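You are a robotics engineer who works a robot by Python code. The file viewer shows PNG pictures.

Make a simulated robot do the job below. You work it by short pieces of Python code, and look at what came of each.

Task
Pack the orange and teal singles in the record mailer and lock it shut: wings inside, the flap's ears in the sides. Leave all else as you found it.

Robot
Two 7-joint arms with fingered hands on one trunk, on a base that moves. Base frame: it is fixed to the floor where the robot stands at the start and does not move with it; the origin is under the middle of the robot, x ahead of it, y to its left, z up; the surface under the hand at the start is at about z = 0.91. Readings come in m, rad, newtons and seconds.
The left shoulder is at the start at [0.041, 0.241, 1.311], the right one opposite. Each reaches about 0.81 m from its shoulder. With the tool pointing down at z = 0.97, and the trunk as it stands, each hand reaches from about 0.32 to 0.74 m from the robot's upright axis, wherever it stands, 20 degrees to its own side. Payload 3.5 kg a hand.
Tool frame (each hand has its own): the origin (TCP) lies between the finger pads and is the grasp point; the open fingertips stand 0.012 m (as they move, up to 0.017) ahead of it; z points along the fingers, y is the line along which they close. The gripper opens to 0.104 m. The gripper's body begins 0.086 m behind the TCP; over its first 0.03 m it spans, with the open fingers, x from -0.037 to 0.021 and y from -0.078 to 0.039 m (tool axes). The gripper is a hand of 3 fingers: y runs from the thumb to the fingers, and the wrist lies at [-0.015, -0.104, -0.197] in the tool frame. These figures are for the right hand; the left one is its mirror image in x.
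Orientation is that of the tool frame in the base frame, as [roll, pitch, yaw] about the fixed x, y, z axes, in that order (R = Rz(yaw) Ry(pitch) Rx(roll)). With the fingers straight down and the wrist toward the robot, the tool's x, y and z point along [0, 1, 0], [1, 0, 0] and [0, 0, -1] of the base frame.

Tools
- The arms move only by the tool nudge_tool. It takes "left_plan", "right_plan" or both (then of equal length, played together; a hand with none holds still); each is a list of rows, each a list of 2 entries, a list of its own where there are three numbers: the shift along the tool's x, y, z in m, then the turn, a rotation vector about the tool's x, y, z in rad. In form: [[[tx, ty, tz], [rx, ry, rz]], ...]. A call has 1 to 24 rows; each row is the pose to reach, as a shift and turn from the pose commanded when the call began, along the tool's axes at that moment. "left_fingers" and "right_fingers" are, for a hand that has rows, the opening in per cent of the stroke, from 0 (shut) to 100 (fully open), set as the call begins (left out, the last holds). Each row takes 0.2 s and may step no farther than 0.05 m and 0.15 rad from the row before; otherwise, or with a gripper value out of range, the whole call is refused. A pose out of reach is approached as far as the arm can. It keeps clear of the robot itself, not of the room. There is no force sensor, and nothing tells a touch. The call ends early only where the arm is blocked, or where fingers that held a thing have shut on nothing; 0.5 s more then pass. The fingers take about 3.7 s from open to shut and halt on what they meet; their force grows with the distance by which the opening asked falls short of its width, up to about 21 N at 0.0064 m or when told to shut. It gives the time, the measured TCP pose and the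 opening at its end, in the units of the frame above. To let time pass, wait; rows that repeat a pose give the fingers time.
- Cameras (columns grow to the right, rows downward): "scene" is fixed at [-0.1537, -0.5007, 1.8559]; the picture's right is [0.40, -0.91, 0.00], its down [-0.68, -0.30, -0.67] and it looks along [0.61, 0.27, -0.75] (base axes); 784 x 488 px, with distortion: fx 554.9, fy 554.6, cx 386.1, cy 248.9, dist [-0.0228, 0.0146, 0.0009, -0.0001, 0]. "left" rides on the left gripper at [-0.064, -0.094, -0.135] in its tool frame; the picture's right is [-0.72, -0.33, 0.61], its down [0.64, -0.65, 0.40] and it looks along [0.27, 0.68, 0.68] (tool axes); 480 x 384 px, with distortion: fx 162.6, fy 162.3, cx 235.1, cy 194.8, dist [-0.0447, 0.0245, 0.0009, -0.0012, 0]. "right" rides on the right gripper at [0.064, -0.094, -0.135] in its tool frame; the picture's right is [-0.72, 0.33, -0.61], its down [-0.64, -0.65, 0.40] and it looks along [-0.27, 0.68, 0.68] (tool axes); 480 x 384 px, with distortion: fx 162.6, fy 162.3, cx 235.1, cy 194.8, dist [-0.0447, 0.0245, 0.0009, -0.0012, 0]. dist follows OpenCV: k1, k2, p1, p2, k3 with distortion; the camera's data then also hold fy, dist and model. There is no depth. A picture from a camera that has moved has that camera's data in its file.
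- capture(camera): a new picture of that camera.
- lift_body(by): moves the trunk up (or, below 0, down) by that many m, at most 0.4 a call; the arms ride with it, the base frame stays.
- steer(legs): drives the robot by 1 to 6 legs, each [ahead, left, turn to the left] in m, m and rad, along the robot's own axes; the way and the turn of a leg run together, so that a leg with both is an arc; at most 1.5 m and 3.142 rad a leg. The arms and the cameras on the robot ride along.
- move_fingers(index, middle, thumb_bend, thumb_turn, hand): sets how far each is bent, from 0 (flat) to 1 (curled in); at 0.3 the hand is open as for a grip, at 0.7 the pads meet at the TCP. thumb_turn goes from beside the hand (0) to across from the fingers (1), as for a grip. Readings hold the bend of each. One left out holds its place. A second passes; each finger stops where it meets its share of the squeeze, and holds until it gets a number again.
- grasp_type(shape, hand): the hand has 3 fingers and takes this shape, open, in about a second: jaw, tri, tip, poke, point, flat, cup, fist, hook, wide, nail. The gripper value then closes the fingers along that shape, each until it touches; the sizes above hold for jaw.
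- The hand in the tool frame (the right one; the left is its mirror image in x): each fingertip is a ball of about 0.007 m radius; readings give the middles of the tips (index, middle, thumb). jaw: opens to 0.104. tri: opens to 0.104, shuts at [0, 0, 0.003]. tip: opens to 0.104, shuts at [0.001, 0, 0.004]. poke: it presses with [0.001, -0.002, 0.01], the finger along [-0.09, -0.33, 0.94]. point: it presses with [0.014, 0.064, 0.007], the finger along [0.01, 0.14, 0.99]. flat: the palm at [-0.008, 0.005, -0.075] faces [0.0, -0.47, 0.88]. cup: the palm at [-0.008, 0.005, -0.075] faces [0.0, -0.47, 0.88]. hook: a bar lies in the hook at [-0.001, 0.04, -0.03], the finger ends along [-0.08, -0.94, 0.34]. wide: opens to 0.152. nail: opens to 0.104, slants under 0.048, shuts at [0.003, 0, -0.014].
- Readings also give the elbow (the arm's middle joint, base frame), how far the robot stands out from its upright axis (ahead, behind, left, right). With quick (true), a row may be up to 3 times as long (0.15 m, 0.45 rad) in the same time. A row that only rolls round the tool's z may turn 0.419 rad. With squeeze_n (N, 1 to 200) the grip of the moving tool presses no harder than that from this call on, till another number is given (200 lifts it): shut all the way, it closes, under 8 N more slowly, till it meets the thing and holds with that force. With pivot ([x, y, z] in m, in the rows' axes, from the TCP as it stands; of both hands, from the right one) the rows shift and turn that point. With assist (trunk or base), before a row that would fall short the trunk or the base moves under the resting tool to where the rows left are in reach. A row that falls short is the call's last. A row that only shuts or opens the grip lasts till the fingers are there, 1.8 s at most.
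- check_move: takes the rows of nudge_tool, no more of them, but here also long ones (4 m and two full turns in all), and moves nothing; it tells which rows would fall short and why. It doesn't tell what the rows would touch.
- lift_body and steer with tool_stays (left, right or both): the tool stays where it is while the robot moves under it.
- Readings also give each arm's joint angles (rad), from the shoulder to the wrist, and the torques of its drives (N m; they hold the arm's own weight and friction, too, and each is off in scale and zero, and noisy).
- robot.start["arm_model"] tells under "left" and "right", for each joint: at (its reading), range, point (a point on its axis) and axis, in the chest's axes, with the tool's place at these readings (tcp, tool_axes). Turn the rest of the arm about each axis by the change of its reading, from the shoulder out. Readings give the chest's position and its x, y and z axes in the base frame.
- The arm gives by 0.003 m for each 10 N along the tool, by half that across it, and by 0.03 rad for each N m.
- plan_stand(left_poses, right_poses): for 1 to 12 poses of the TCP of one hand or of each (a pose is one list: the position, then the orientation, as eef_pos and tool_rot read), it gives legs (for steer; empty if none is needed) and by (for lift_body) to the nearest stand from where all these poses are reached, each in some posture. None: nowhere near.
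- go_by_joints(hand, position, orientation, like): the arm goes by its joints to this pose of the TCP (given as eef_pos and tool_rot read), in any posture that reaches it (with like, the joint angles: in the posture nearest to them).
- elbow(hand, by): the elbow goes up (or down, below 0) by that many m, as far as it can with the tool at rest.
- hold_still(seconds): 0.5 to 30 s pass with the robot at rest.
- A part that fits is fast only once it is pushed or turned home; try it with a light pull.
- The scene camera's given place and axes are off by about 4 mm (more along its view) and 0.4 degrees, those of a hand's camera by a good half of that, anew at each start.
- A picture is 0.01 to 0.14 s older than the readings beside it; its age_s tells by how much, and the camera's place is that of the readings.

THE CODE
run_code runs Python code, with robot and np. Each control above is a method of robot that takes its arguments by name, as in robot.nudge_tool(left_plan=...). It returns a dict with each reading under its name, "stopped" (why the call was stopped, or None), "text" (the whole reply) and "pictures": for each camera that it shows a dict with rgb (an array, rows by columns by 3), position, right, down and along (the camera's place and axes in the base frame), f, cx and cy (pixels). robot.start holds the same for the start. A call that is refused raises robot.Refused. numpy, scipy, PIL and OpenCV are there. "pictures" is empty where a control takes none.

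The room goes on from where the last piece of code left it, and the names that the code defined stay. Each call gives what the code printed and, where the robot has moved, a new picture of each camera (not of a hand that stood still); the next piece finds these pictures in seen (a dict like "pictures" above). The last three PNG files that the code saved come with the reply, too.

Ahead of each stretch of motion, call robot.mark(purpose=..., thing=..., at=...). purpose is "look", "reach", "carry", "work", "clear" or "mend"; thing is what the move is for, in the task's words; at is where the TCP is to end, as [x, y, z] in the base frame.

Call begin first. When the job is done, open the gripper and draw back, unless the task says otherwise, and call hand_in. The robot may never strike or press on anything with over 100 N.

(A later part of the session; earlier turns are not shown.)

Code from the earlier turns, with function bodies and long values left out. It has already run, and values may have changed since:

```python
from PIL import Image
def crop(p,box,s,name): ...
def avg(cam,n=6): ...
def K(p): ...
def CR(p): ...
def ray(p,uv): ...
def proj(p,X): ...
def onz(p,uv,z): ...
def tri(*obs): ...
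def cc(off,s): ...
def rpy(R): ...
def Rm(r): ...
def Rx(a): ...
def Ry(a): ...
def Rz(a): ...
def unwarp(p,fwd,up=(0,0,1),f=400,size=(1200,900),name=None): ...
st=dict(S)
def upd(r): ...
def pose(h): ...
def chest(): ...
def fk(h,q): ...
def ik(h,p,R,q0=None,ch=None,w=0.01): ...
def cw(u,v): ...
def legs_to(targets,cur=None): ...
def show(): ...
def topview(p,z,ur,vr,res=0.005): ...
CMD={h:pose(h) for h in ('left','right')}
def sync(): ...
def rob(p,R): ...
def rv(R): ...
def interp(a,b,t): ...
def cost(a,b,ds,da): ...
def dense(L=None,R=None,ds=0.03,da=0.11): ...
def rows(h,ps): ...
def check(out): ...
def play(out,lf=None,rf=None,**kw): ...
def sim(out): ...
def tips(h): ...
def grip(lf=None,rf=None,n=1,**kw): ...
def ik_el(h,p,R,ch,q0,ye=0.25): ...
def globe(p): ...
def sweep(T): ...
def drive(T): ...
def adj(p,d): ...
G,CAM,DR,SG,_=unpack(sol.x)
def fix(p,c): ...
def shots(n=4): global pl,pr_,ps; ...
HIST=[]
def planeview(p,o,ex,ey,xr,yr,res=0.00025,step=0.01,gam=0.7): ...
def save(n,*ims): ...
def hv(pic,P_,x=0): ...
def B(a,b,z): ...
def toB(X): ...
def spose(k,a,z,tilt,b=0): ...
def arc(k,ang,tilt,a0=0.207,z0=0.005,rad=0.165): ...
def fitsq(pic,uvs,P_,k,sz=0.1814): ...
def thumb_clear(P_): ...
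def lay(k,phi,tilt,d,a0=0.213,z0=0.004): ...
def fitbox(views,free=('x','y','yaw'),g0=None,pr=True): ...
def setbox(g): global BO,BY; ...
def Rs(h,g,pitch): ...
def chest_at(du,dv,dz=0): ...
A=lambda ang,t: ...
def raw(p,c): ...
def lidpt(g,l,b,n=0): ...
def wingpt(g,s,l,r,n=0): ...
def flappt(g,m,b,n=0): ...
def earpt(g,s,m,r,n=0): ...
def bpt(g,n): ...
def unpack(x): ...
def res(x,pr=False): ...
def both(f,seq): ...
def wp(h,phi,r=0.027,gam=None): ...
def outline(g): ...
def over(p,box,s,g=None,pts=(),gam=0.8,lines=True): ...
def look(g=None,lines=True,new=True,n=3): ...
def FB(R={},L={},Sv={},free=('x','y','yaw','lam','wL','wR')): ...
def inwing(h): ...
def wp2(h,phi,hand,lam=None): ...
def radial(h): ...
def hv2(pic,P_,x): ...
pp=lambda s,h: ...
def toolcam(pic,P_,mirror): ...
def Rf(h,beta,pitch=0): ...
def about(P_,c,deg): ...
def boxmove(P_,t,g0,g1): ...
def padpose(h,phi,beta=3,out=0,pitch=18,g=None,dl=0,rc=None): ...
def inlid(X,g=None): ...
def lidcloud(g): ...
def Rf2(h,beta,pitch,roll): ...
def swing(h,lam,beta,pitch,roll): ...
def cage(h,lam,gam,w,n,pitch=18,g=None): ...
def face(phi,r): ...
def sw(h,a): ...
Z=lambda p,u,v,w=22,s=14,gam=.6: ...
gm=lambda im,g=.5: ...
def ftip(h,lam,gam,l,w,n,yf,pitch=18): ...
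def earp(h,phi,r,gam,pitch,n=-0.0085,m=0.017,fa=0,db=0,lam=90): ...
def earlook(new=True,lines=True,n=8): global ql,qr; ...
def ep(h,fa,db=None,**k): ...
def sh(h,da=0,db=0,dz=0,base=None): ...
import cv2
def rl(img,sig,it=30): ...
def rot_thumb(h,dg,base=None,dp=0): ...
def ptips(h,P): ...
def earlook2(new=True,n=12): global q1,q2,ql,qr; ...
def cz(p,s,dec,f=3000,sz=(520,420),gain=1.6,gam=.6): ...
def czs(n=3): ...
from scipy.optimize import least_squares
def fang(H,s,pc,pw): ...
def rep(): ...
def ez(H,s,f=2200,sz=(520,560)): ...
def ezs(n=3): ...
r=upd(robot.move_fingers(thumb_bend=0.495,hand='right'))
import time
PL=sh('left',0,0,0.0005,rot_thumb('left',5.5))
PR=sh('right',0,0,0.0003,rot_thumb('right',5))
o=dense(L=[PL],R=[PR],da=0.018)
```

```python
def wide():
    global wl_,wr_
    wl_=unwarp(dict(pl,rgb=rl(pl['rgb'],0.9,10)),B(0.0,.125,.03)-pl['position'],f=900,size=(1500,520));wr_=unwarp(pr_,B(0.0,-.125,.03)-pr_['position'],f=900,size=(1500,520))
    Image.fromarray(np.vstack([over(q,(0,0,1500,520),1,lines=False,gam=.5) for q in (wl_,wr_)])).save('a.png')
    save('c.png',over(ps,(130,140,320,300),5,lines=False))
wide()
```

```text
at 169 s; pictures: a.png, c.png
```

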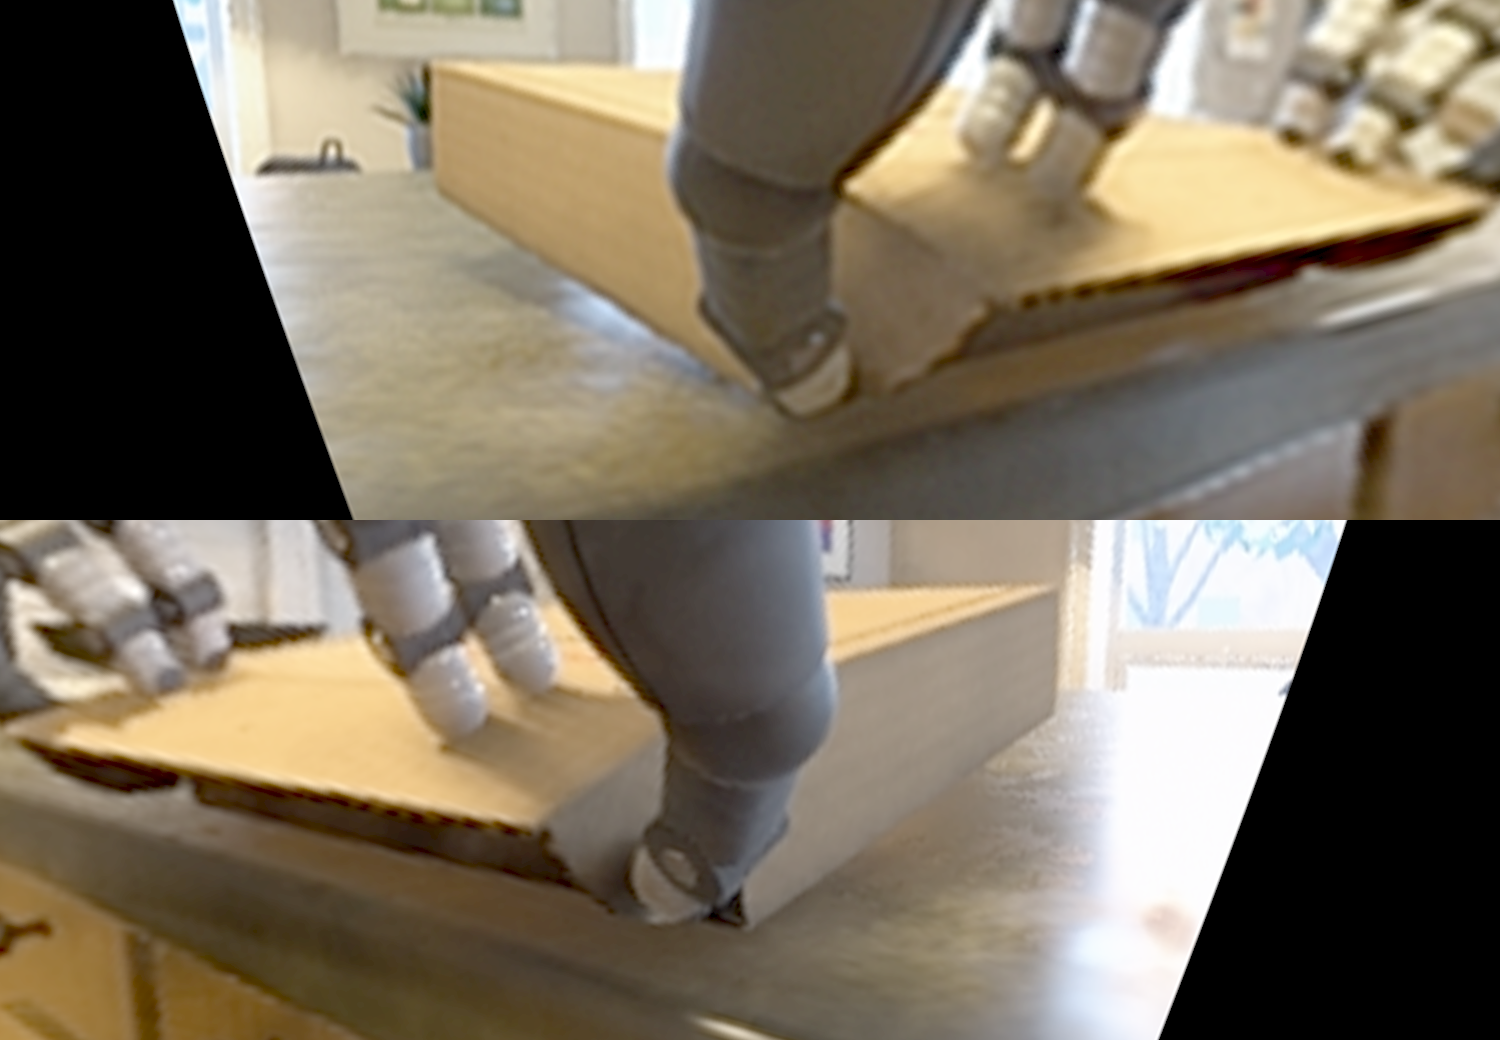

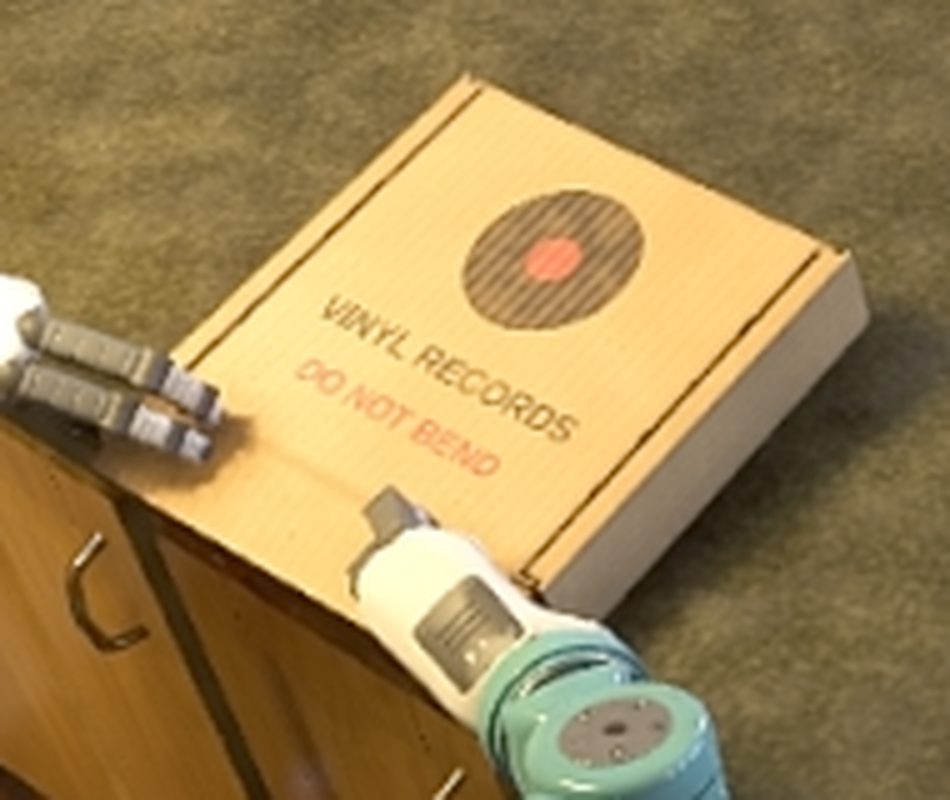

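```python
def tp(g,X):
    O=np.array([g['x'],g['y'],g['z']]);Q=Rz(g['yaw']);return O+Q@Ry(-g.get('tilt',0))@Q.T@(X-O)
def fitT(L,R,S,free=('x','y','yaw','tilt','fa')):
    g0=dict(G,tilt=G.get('tilt',0))
    def res(x):
        g=dict(g0,**dict(zip(free,x)));e=[]
        for q,Dd,f,w in ((wl_,L,lambda u:np.array(u),1/4),(wr_,R,lambda u:np.array(u)-[0,520],1/4),(ps,S,lambda u:(np.array(u)+.5)/5+[130,140]-.5,1.5)):
            for n,u in Dd.items(): e+=list((proj(q,tp(g,bpt(g,n)))[0]-f(u))*w)
        return np.array(e)
    r=least_squares(res,[g0[k] for k in free],x_scale=[.001 if k in('x','y','Lf','wf','Ll') else 1 for k in free])
    g=dict(g0,**dict(zip(free,r.x)));print({k:round(g[k],4) for k in free},r.fun.round(1));return g
g=fitT(dict(BtL=(430,63),BbL=(437,188),topL=(990,305),topR=(1490,210)),dict(BtR=(1056,587),BbR=(1054,713),FbR=(748,928),topR=(543,830),topL=(8,738)),dict(BtL=(466,72),BtR=(851,252),BbR=(869,322),FtR=(546,597)))
print(toB(np.array([g['x'],g['y'],g['z']])))
for s in (1,-1): print(toB(tp(g,earpt(g,s,.007,.0425))),toB(tp(g,earpt(g,s,.007+.0425*np.sin(.4),.0425*np.cos(.4)))))
```

```text
{'x': np.float64(0.4432), 'y': np.float64(0.2141), 'yaw': np.float64(-8.6157), 'tilt': np.float64(7.923), 'fa': np.float64(14.409)} [ 1.4  0.8 -0.   0.7  1.5  1.5  0.9  1.5 -0.7  0.2 -0.6 -1.1  0.2 -3.5 -2.  -0.9  1.2 -0.5  0.8  0.3  0.8  0.   1.3 -1.3  1.3 -2.9]
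[0.0034 0.0002 0.    ]
[0.0007 0.1163 0.0041] [-0.0159  0.116   0.0009]
[ 0.0051 -0.116   0.0041] [-0.0115 -0.1163  0.0009]
at 169 s; pictures: none, as the robot has not moved
```

```python
robot.mark(purpose='work',thing="the flap's right ear",at=[float(x) for x in CMD['right'][0]])
r=upd(robot.move_fingers(thumb_bend=0.43,hand='right'));print(r['stopped']);rep()
time.sleep(1)
earlook2();import shutil;shutil.copy('a.png','b.png');wide()
```

```text
None
left [array([-0.0332,  0.0658,  0.0442]), array([-0.0174,  0.0693,  0.0529]), array([-0.0238,  0.1261,  0.0129])] [0.52, 0.52, 0.44, 1.0] [5.89, 4.7, 3.15, 0.63, -0.09, -0.83, -0.06]
right [array([-0.0348, -0.0718,  0.0438]), array([-0.0174, -0.0729,  0.0541]), array([-0.0233, -0.1347,  0.0116])] [0.55, 0.52, 0.44, 1.0] [2.49, 4.87, 2.17, 1.5, -0.79, 0.68, -0.2]
at 170 s; pictures: scene, right, b.png, a.png, c.png
```

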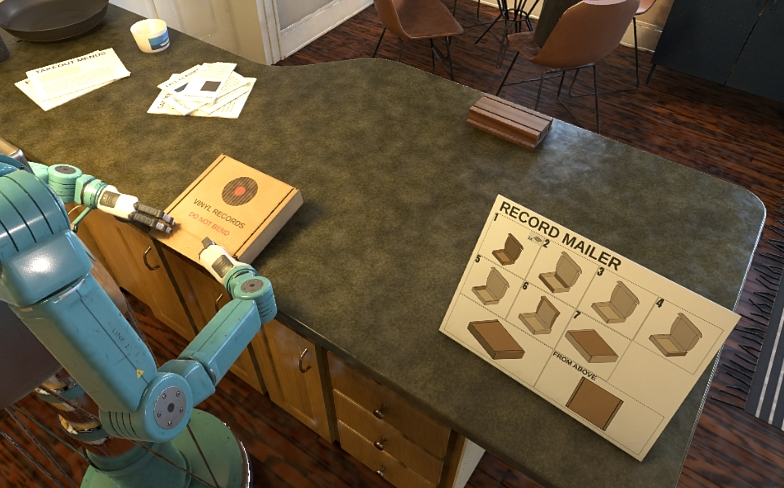

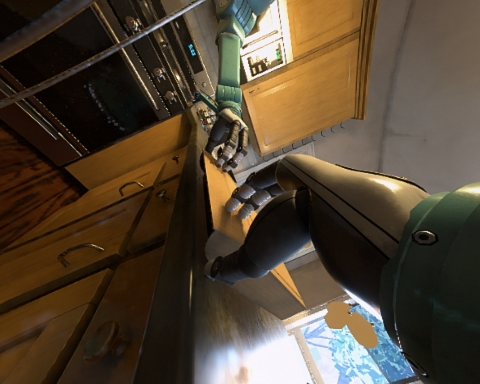

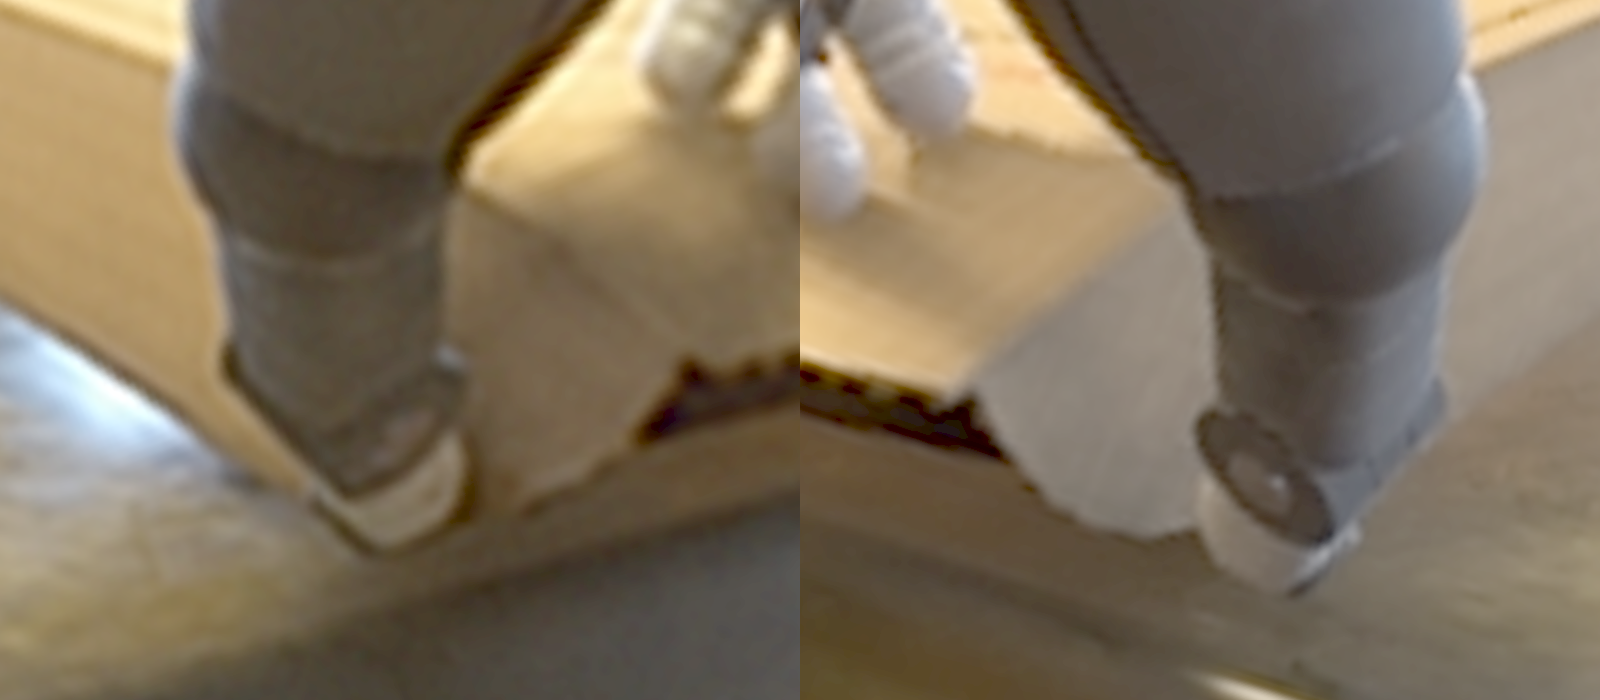

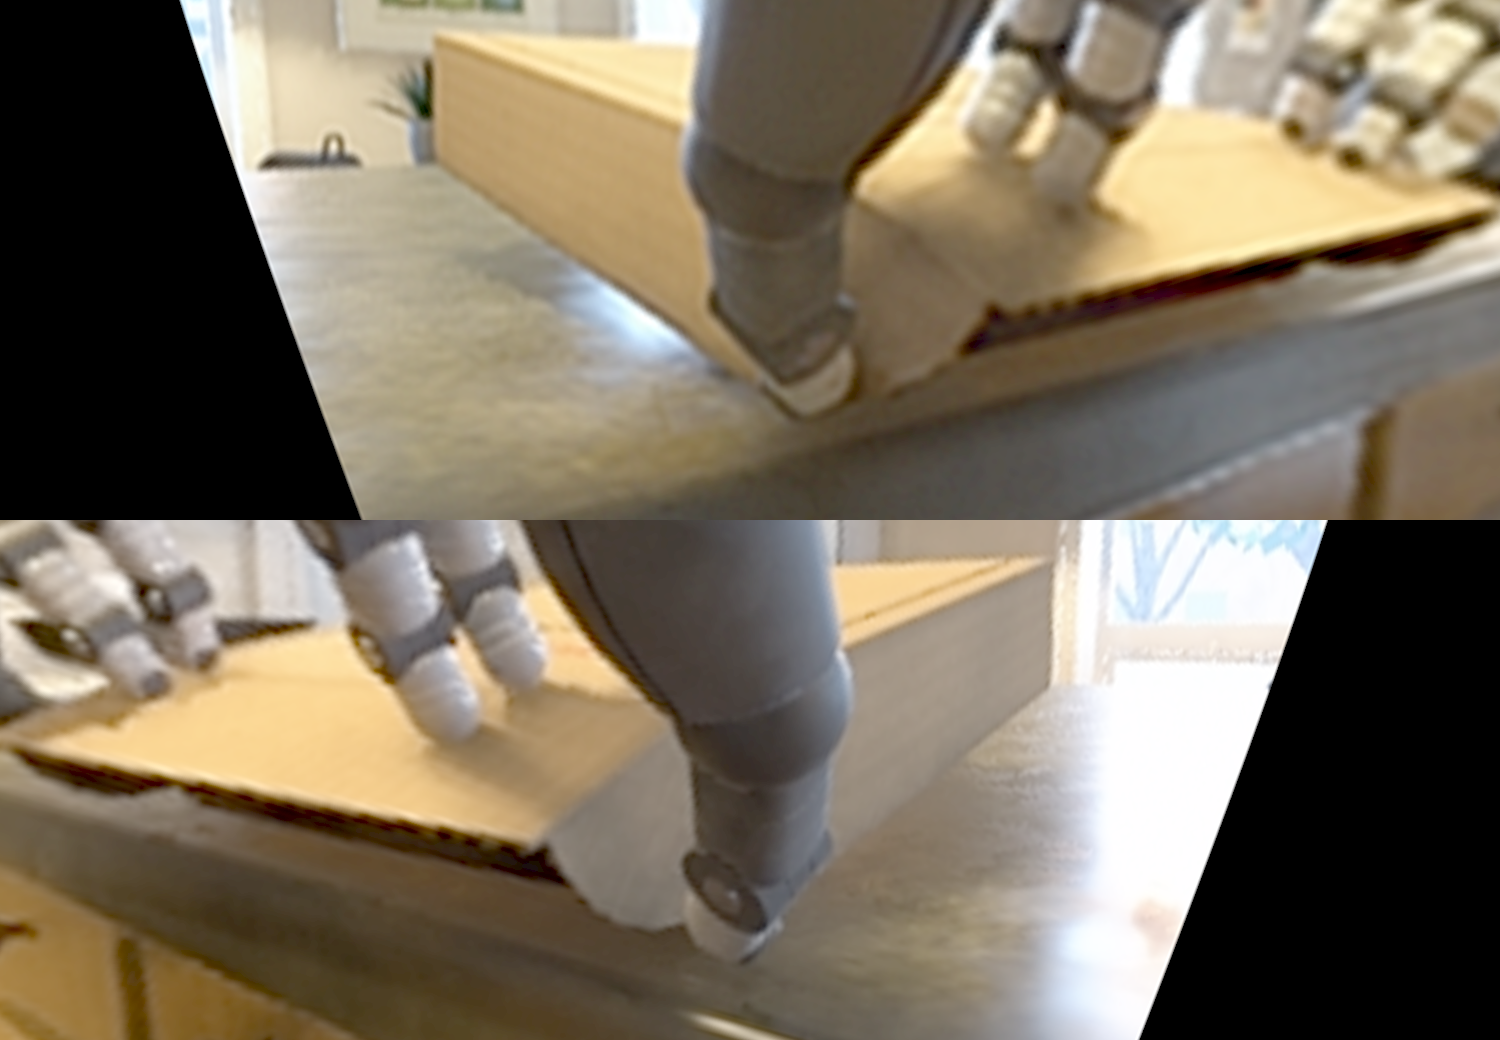

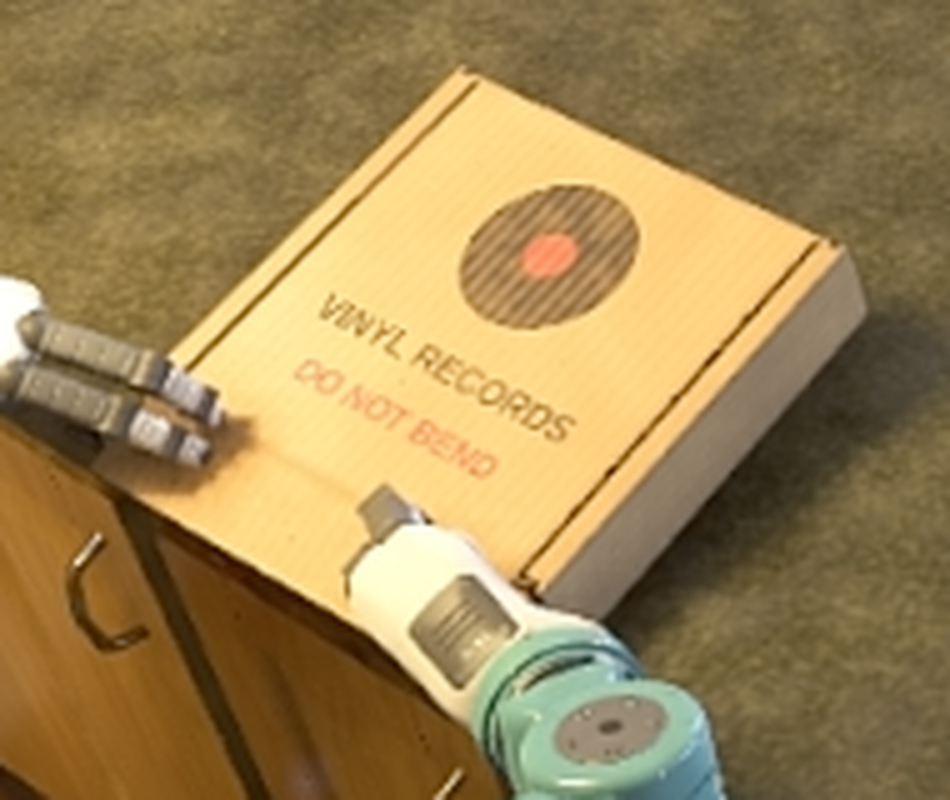

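```python
g=fitT(dict(BtL=(434,34),BbL=(436,160),topL=(992,312),topR=(1497,211)),dict(BtR=(1050,558),BbR=(1049,685),topR=(543,850),topL=(3,750)),dict(BtL=(461,66),BtR=(845,246),BbR=(868,313),FtR=(543,597)))
GT=dict(g)
def eover(q,g,s,es,n=-0.0013,cols=((255,0,0),(0,200,0),(0,0,255))):
    im=over(q,(0,0,q['rgb'].shape[1],q['rgb'].shape[0]),1,lines=False,gam=.45)
    dot=lambda X,c:cv2.circle(im,tuple(np.round(proj(q,tp(g,X))[0]).astype(int).tolist()),1,c,-1)
    for e,c in zip(es,cols):
        gg=dict(g,eL=e,eR=e)
        for t in np.linspace(0,np.pi/2,30): dot(earpt(gg,s,.007+.0415*np.sin(t),.0415*np.cos(t),n),c)
        for r in np.linspace(0,.0415,15): dot(earpt(gg,s,.007,r,n),c)
    nm='L' if s>0 else 'R'
    for A,Bq in (('Fb','Ft'),('Fb','Bb'),('Ft','Bt'),('fc','top')):
        for X in np.linspace(bpt(g,A+nm),bpt(g,Bq+nm),30): dot(X,(255,255,0))
    for A in ('Fb','top'):
        for X in np.linspace(bpt(g,A+'L'),bpt(g,A+'R'),60): dot(X,(255,255,0))
    return im
save('a.png',eover(ql,g,1,(80,90,100)),eover(qr,g,-1,(80,90,100)))
print(robot.start['arm_model']['right'])
```

```text
{'x': np.float64(0.4439), 'y': np.float64(0.2132), 'yaw': np.float64(-8.7538), 'tilt': np.float64(10.4719), 'fa': np.float64(13.8198)} [ 1.9  1.6  1.3  1.2  1.   2.9 -1.2  2.7  0.   0.4  0.2 -0.8 -2.1 -1.9 -1.1 -2.   0.6 -1.2  1.3 -1.1  1.2 -2.3  1.8 -1.8]
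{'at': [1.61862, 0.22515, -1.49627, 1.66435, 0.92799, -1.55038, 1.42175], 'range': [[-1.15192, 2.96706], [-0.40143, 2.56563], [-2.56563, 2.56563], [0.03491, 2.51327], [-2.86234, 2.86234], [-2.00713, 2.00713], [-3.00197, 3.00197]], 'point': [[0.02, -0.1735, 0.0], [0.02, -0.2405, 0.0], [0.1081, -0.2607, 0.0042], [0.3199, -0.2799, 0.0165], [0.3597, -0.1956, 0.0252], [0.3837, -0.0084, 0.0404], [0.4193, -0.0085, -0.0016]], 'axis': [[0.0, -1.0, 0.0], [0.0477, 0.0, -0.9989], [0.9737, -0.2232, 0.0465], [-0.0642, -0.0725, 0.9953], [0.1268, 0.9887, 0.0802], [0.7538, -0.1487, 0.6401], [0.6472, -0.0005, -0.7623]], 'slides': [False, False, False, False, False, False, False], 'tcp': [0.4994, 0.0065, -0.1505], 'tool_axes': [[0.0005, 1.0, -0.0003], [0.9983, -0.0005, 0.0581], [0.0581, -0.0003, -0.9983]]}
at 170 s; pictures: a.png
```

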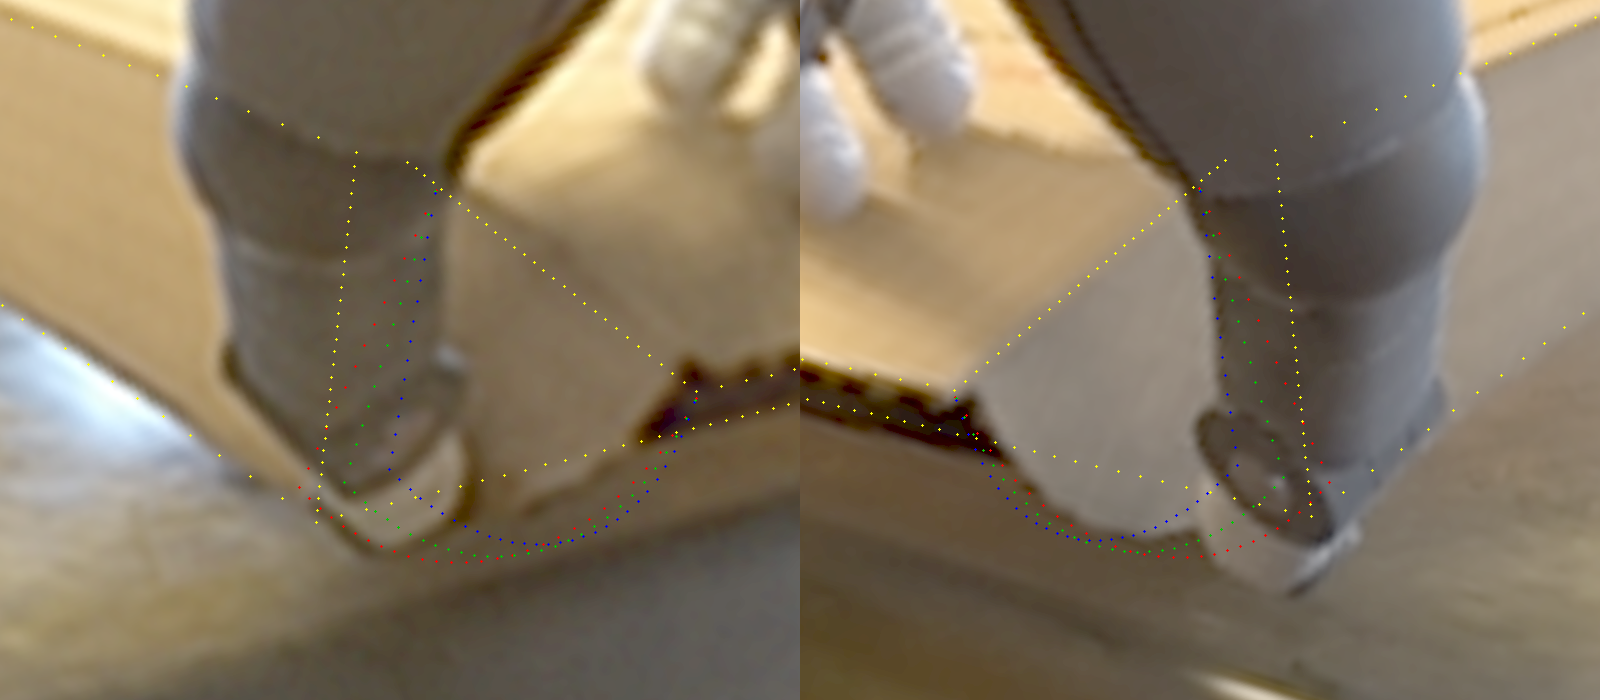

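```python
PL=sh('left',0.001,0,0,rot_thumb('left',-2.5));PR=sh('right',0.001,0,0,rot_thumb('right',-2.5))
o=dense(L=[PL],R=[PR],da=0.018)
robot.mark(purpose='mend',thing="the flap's left ear",at=[float(x) for x in o['left'][-1][0]])
play(o);rep()
time.sleep(1)
earlook2();shutil.copy('a.png','b.png');wide()
```

```text
left err mm [ 0.2 -1.3  4.4] rad 0.014 w 0.0538
right err mm [-0.4 -0.5  3.3] rad 0.011 w 0.0591
left [array([-0.0265,  0.0666,  0.049 ]), array([-0.0112,  0.0734,  0.056 ]), array([-0.0198,  0.1257,  0.0161])] [0.52, 0.54, 0.49, 1.0] [4.12, 4.53, 2.44, 1.02, 0.0, -0.25, 0.0]
right [array([-0.0273, -0.074 ,  0.0466]), array([-0.0125, -0.0771,  0.0553]), array([-0.0187, -0.1371,  0.0104])] [0.53, 0.52, 0.43, 1.0] [2.07, 3.09, 1.28, 2.22, -0.61, 0.34, -0.17]
at 172 s; pictures: scene, left, b.png, a.png, c.png
```

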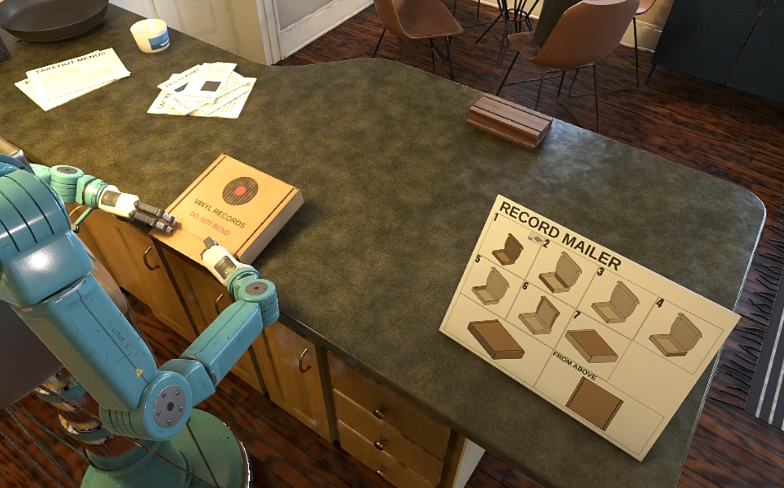

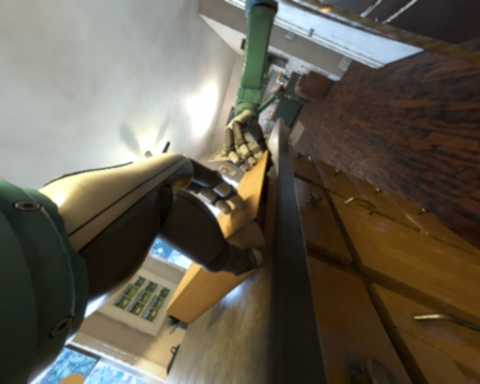

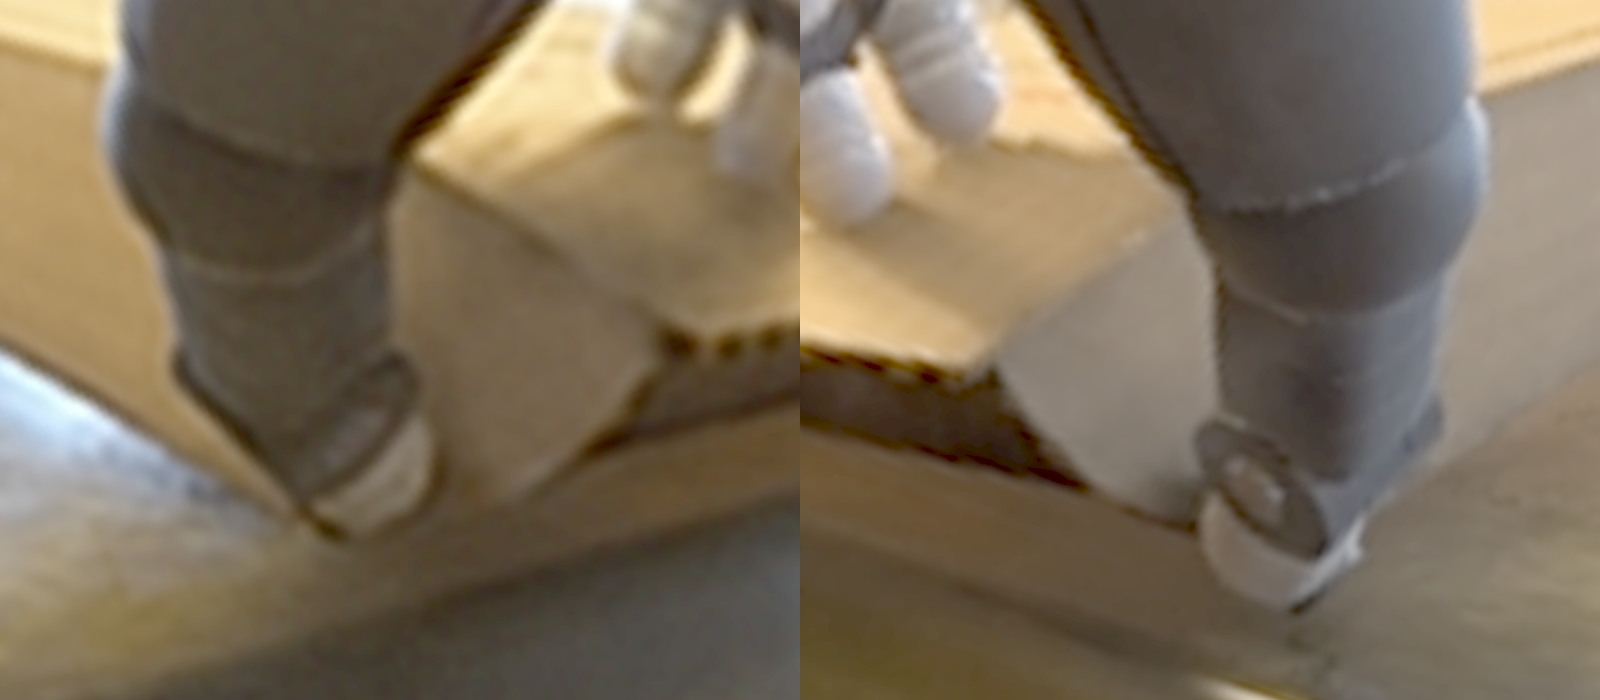

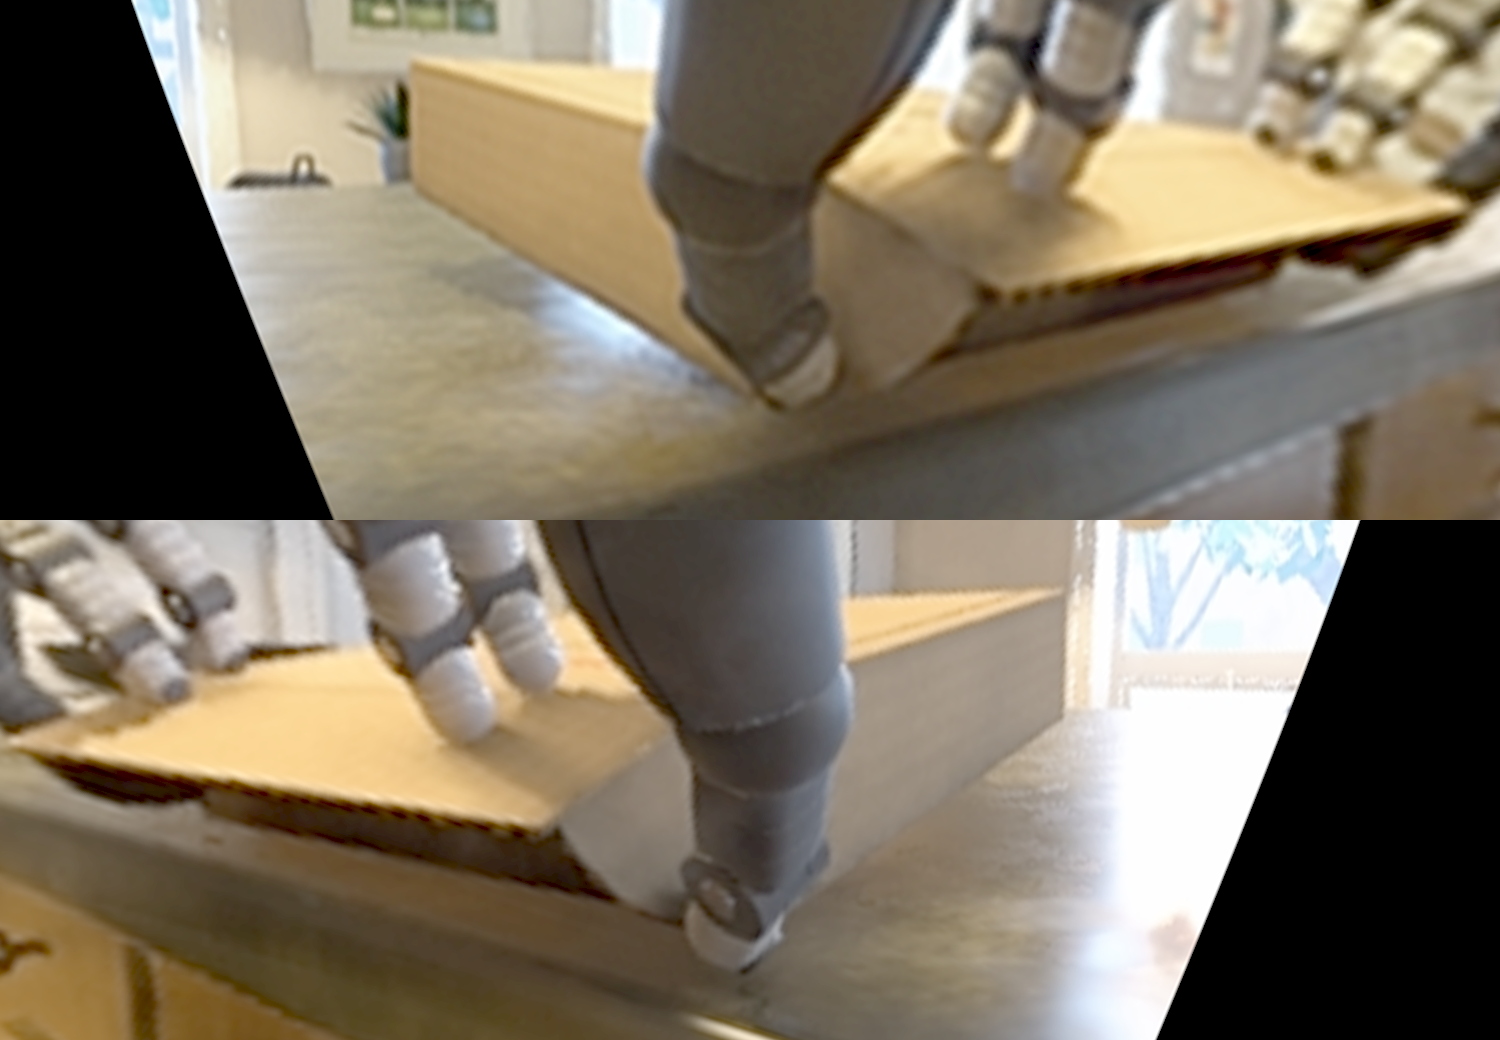

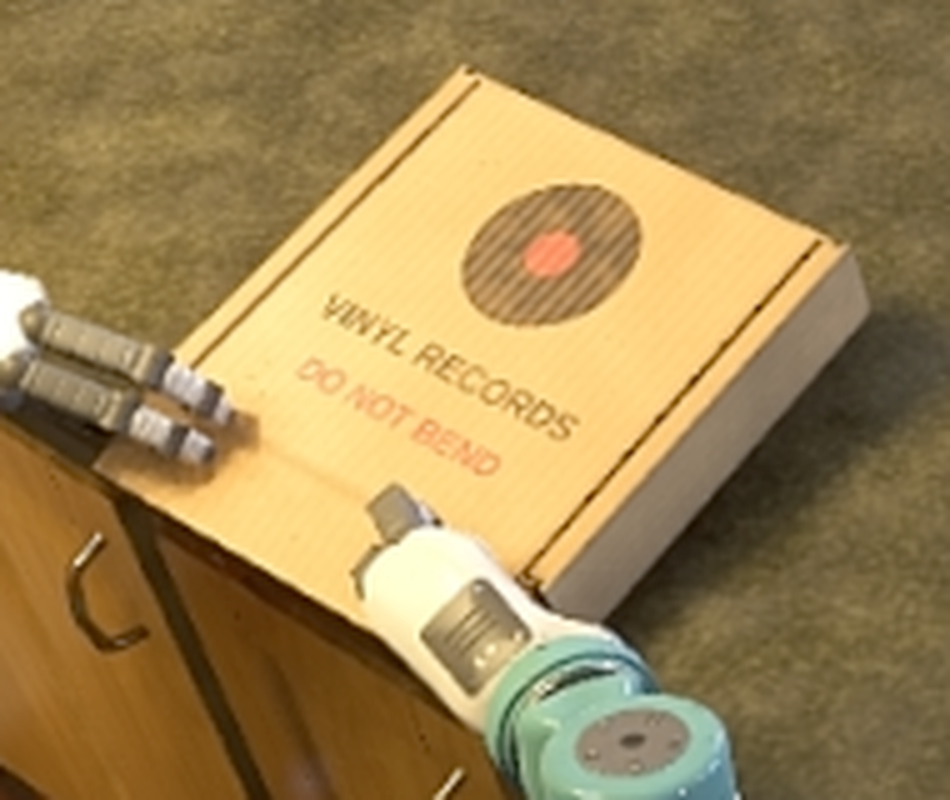

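```python
r=upd(robot.move_fingers(thumb_bend=0.507,hand='left'));print(r['stopped']);rep()
time.sleep(1)
earlook2();shutil.copy('a.png','b.png');wide()
```

```text
None
left [array([-0.0275,  0.0664,  0.0469]), array([-0.0108,  0.0712,  0.057 ]), array([-0.0193,  0.1207,  0.0167])] [0.53, 0.53, 0.51, 1.0] [3.78, 5.11, 1.72, 0.75, -0.27, -0.44, 0.01]
right [array([-0.0286, -0.0732,  0.045 ]), array([-0.0131, -0.076 ,  0.0521]), array([-0.0192, -0.1362,  0.0074])] [0.53, 0.52, 0.43, 1.0] [4.06, 2.46, 1.58, 3.46, 0.23, 0.43, -0.15]
at 174 s; pictures: scene, left, b.png, a.png, c.png
```

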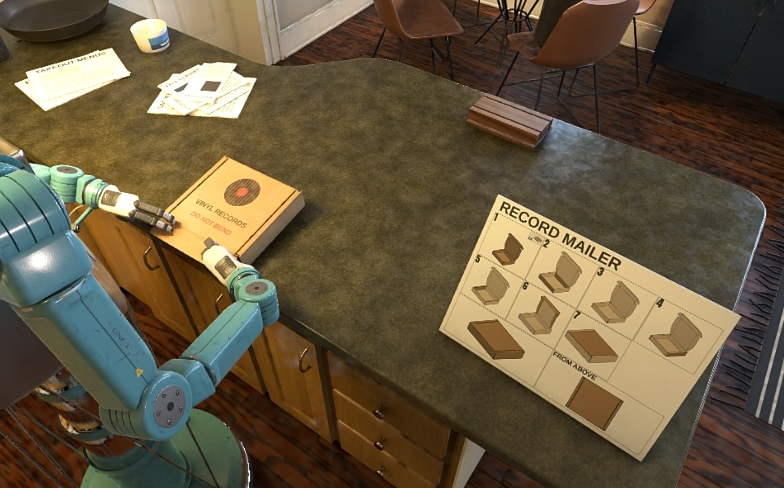

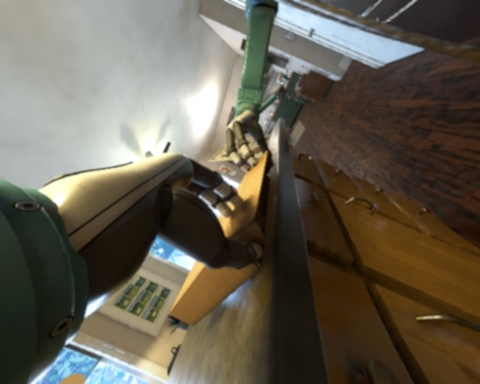

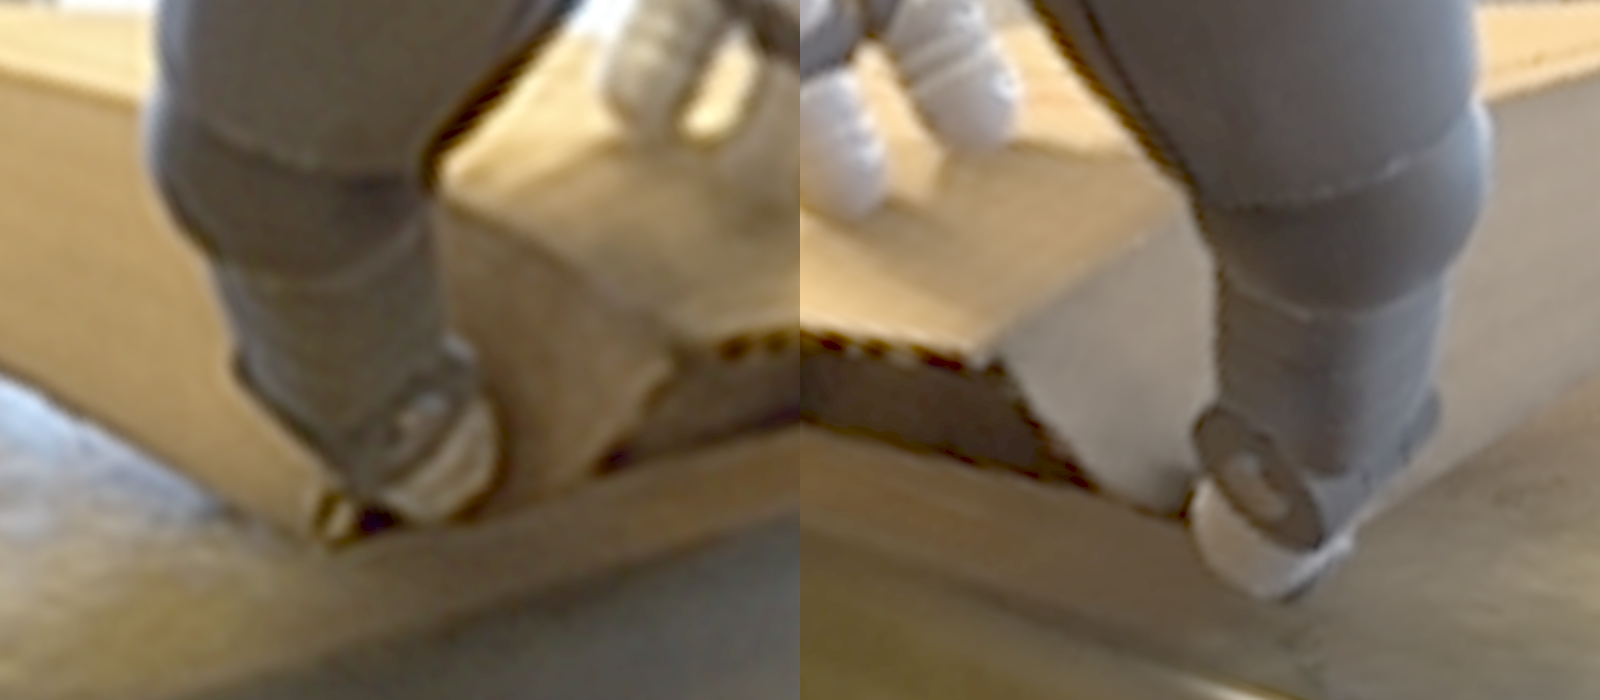

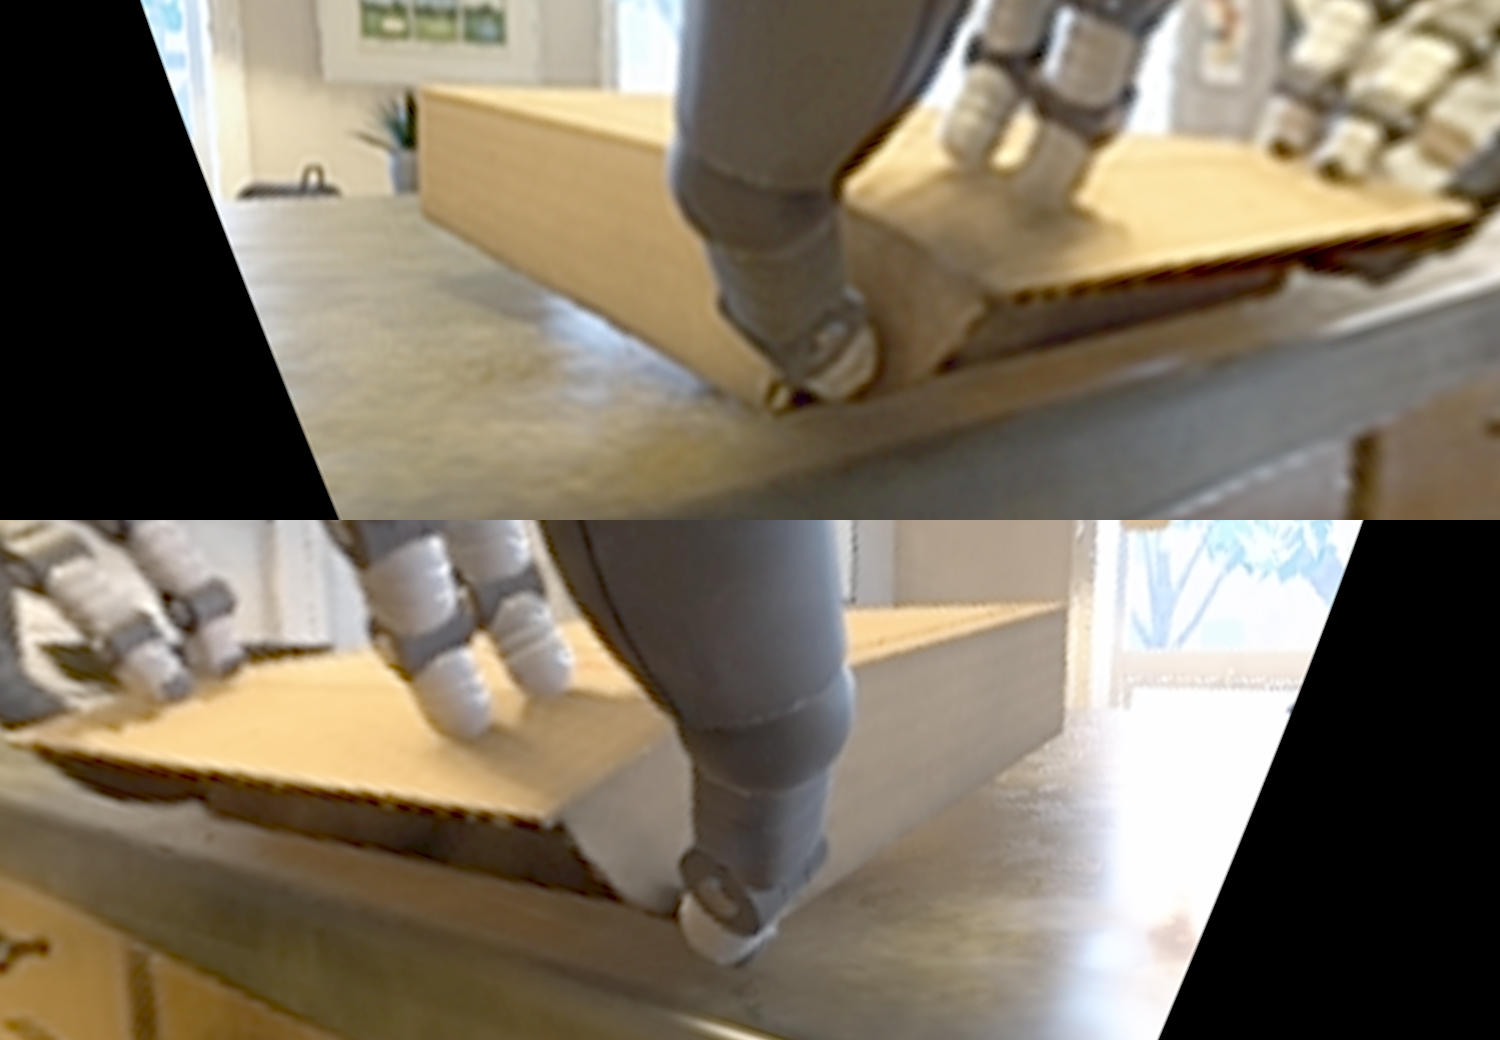

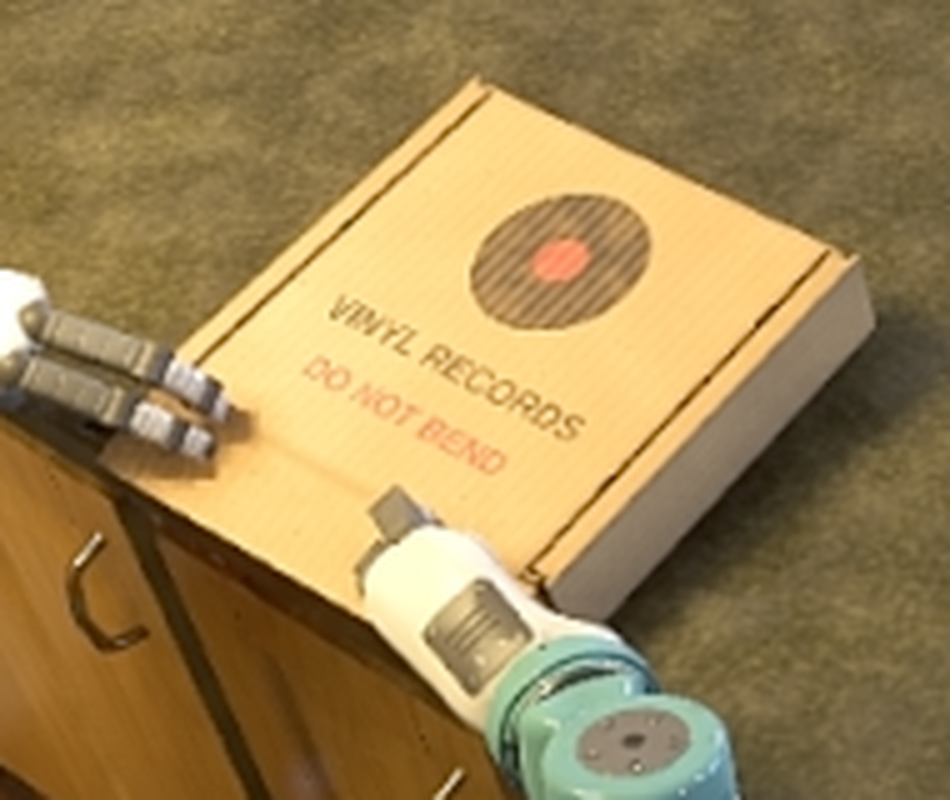

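```python
BU=[]
def burst(cam,n=8):
    out=[]
    for i in range(n):
        r=robot.capture(camera=cam);p=r['pictures'][cam];out.append((r['taken'],p))
    return out
b0=burst('left',2);print([(t,p.get('age_s')) for t,p in b0])
r=upd(robot.hold_still(seconds=0.5));b=burst('left',10);print(st['clock']);rep()
print([(t,p.get('age_s')) for t,p in b])
I=[np.array(Image.fromarray((255*(p['rgb']/255.)**.5).astype(np.uint8)).crop((190,185,290,285)).resize((380,380),Image.LANCZOS)) for t,p in b0+b]
Image.fromarray(np.vstack([np.hstack(I[i:i+4]) for i in (0,4,8)])).save('a.png')
```

```text
[('', 0.044), ('', 0.044)]
174.6
left [array([-0.0244,  0.0668,  0.0493]), array([-0.0099,  0.0711,  0.0539]), array([-0.0198,  0.1246,  0.0106])] [0.51, 0.52, 0.46, 1.0] [4.25, 4.1, 1.93, 1.3, -0.12, -0.34, 0.07]
right [array([-0.0237, -0.0711,  0.0496]), array([-0.0111, -0.0744,  0.0555]), array([-0.0185, -0.136 ,  0.0107])] [0.52, 0.52, 0.42, 1.0] [2.5, 2.62, 1.34, 3.02, -0.13, 0.23, -0.16]
[('', 0.02), ('', 0.026), ('', 0.032), ('', 0.039), ('', 0.045), ('', 0.028), ('', 0.028), ('', 0.028), ('', 0.028), ('', 0.028)]
at 175 s; pictures: scene, a.png
```

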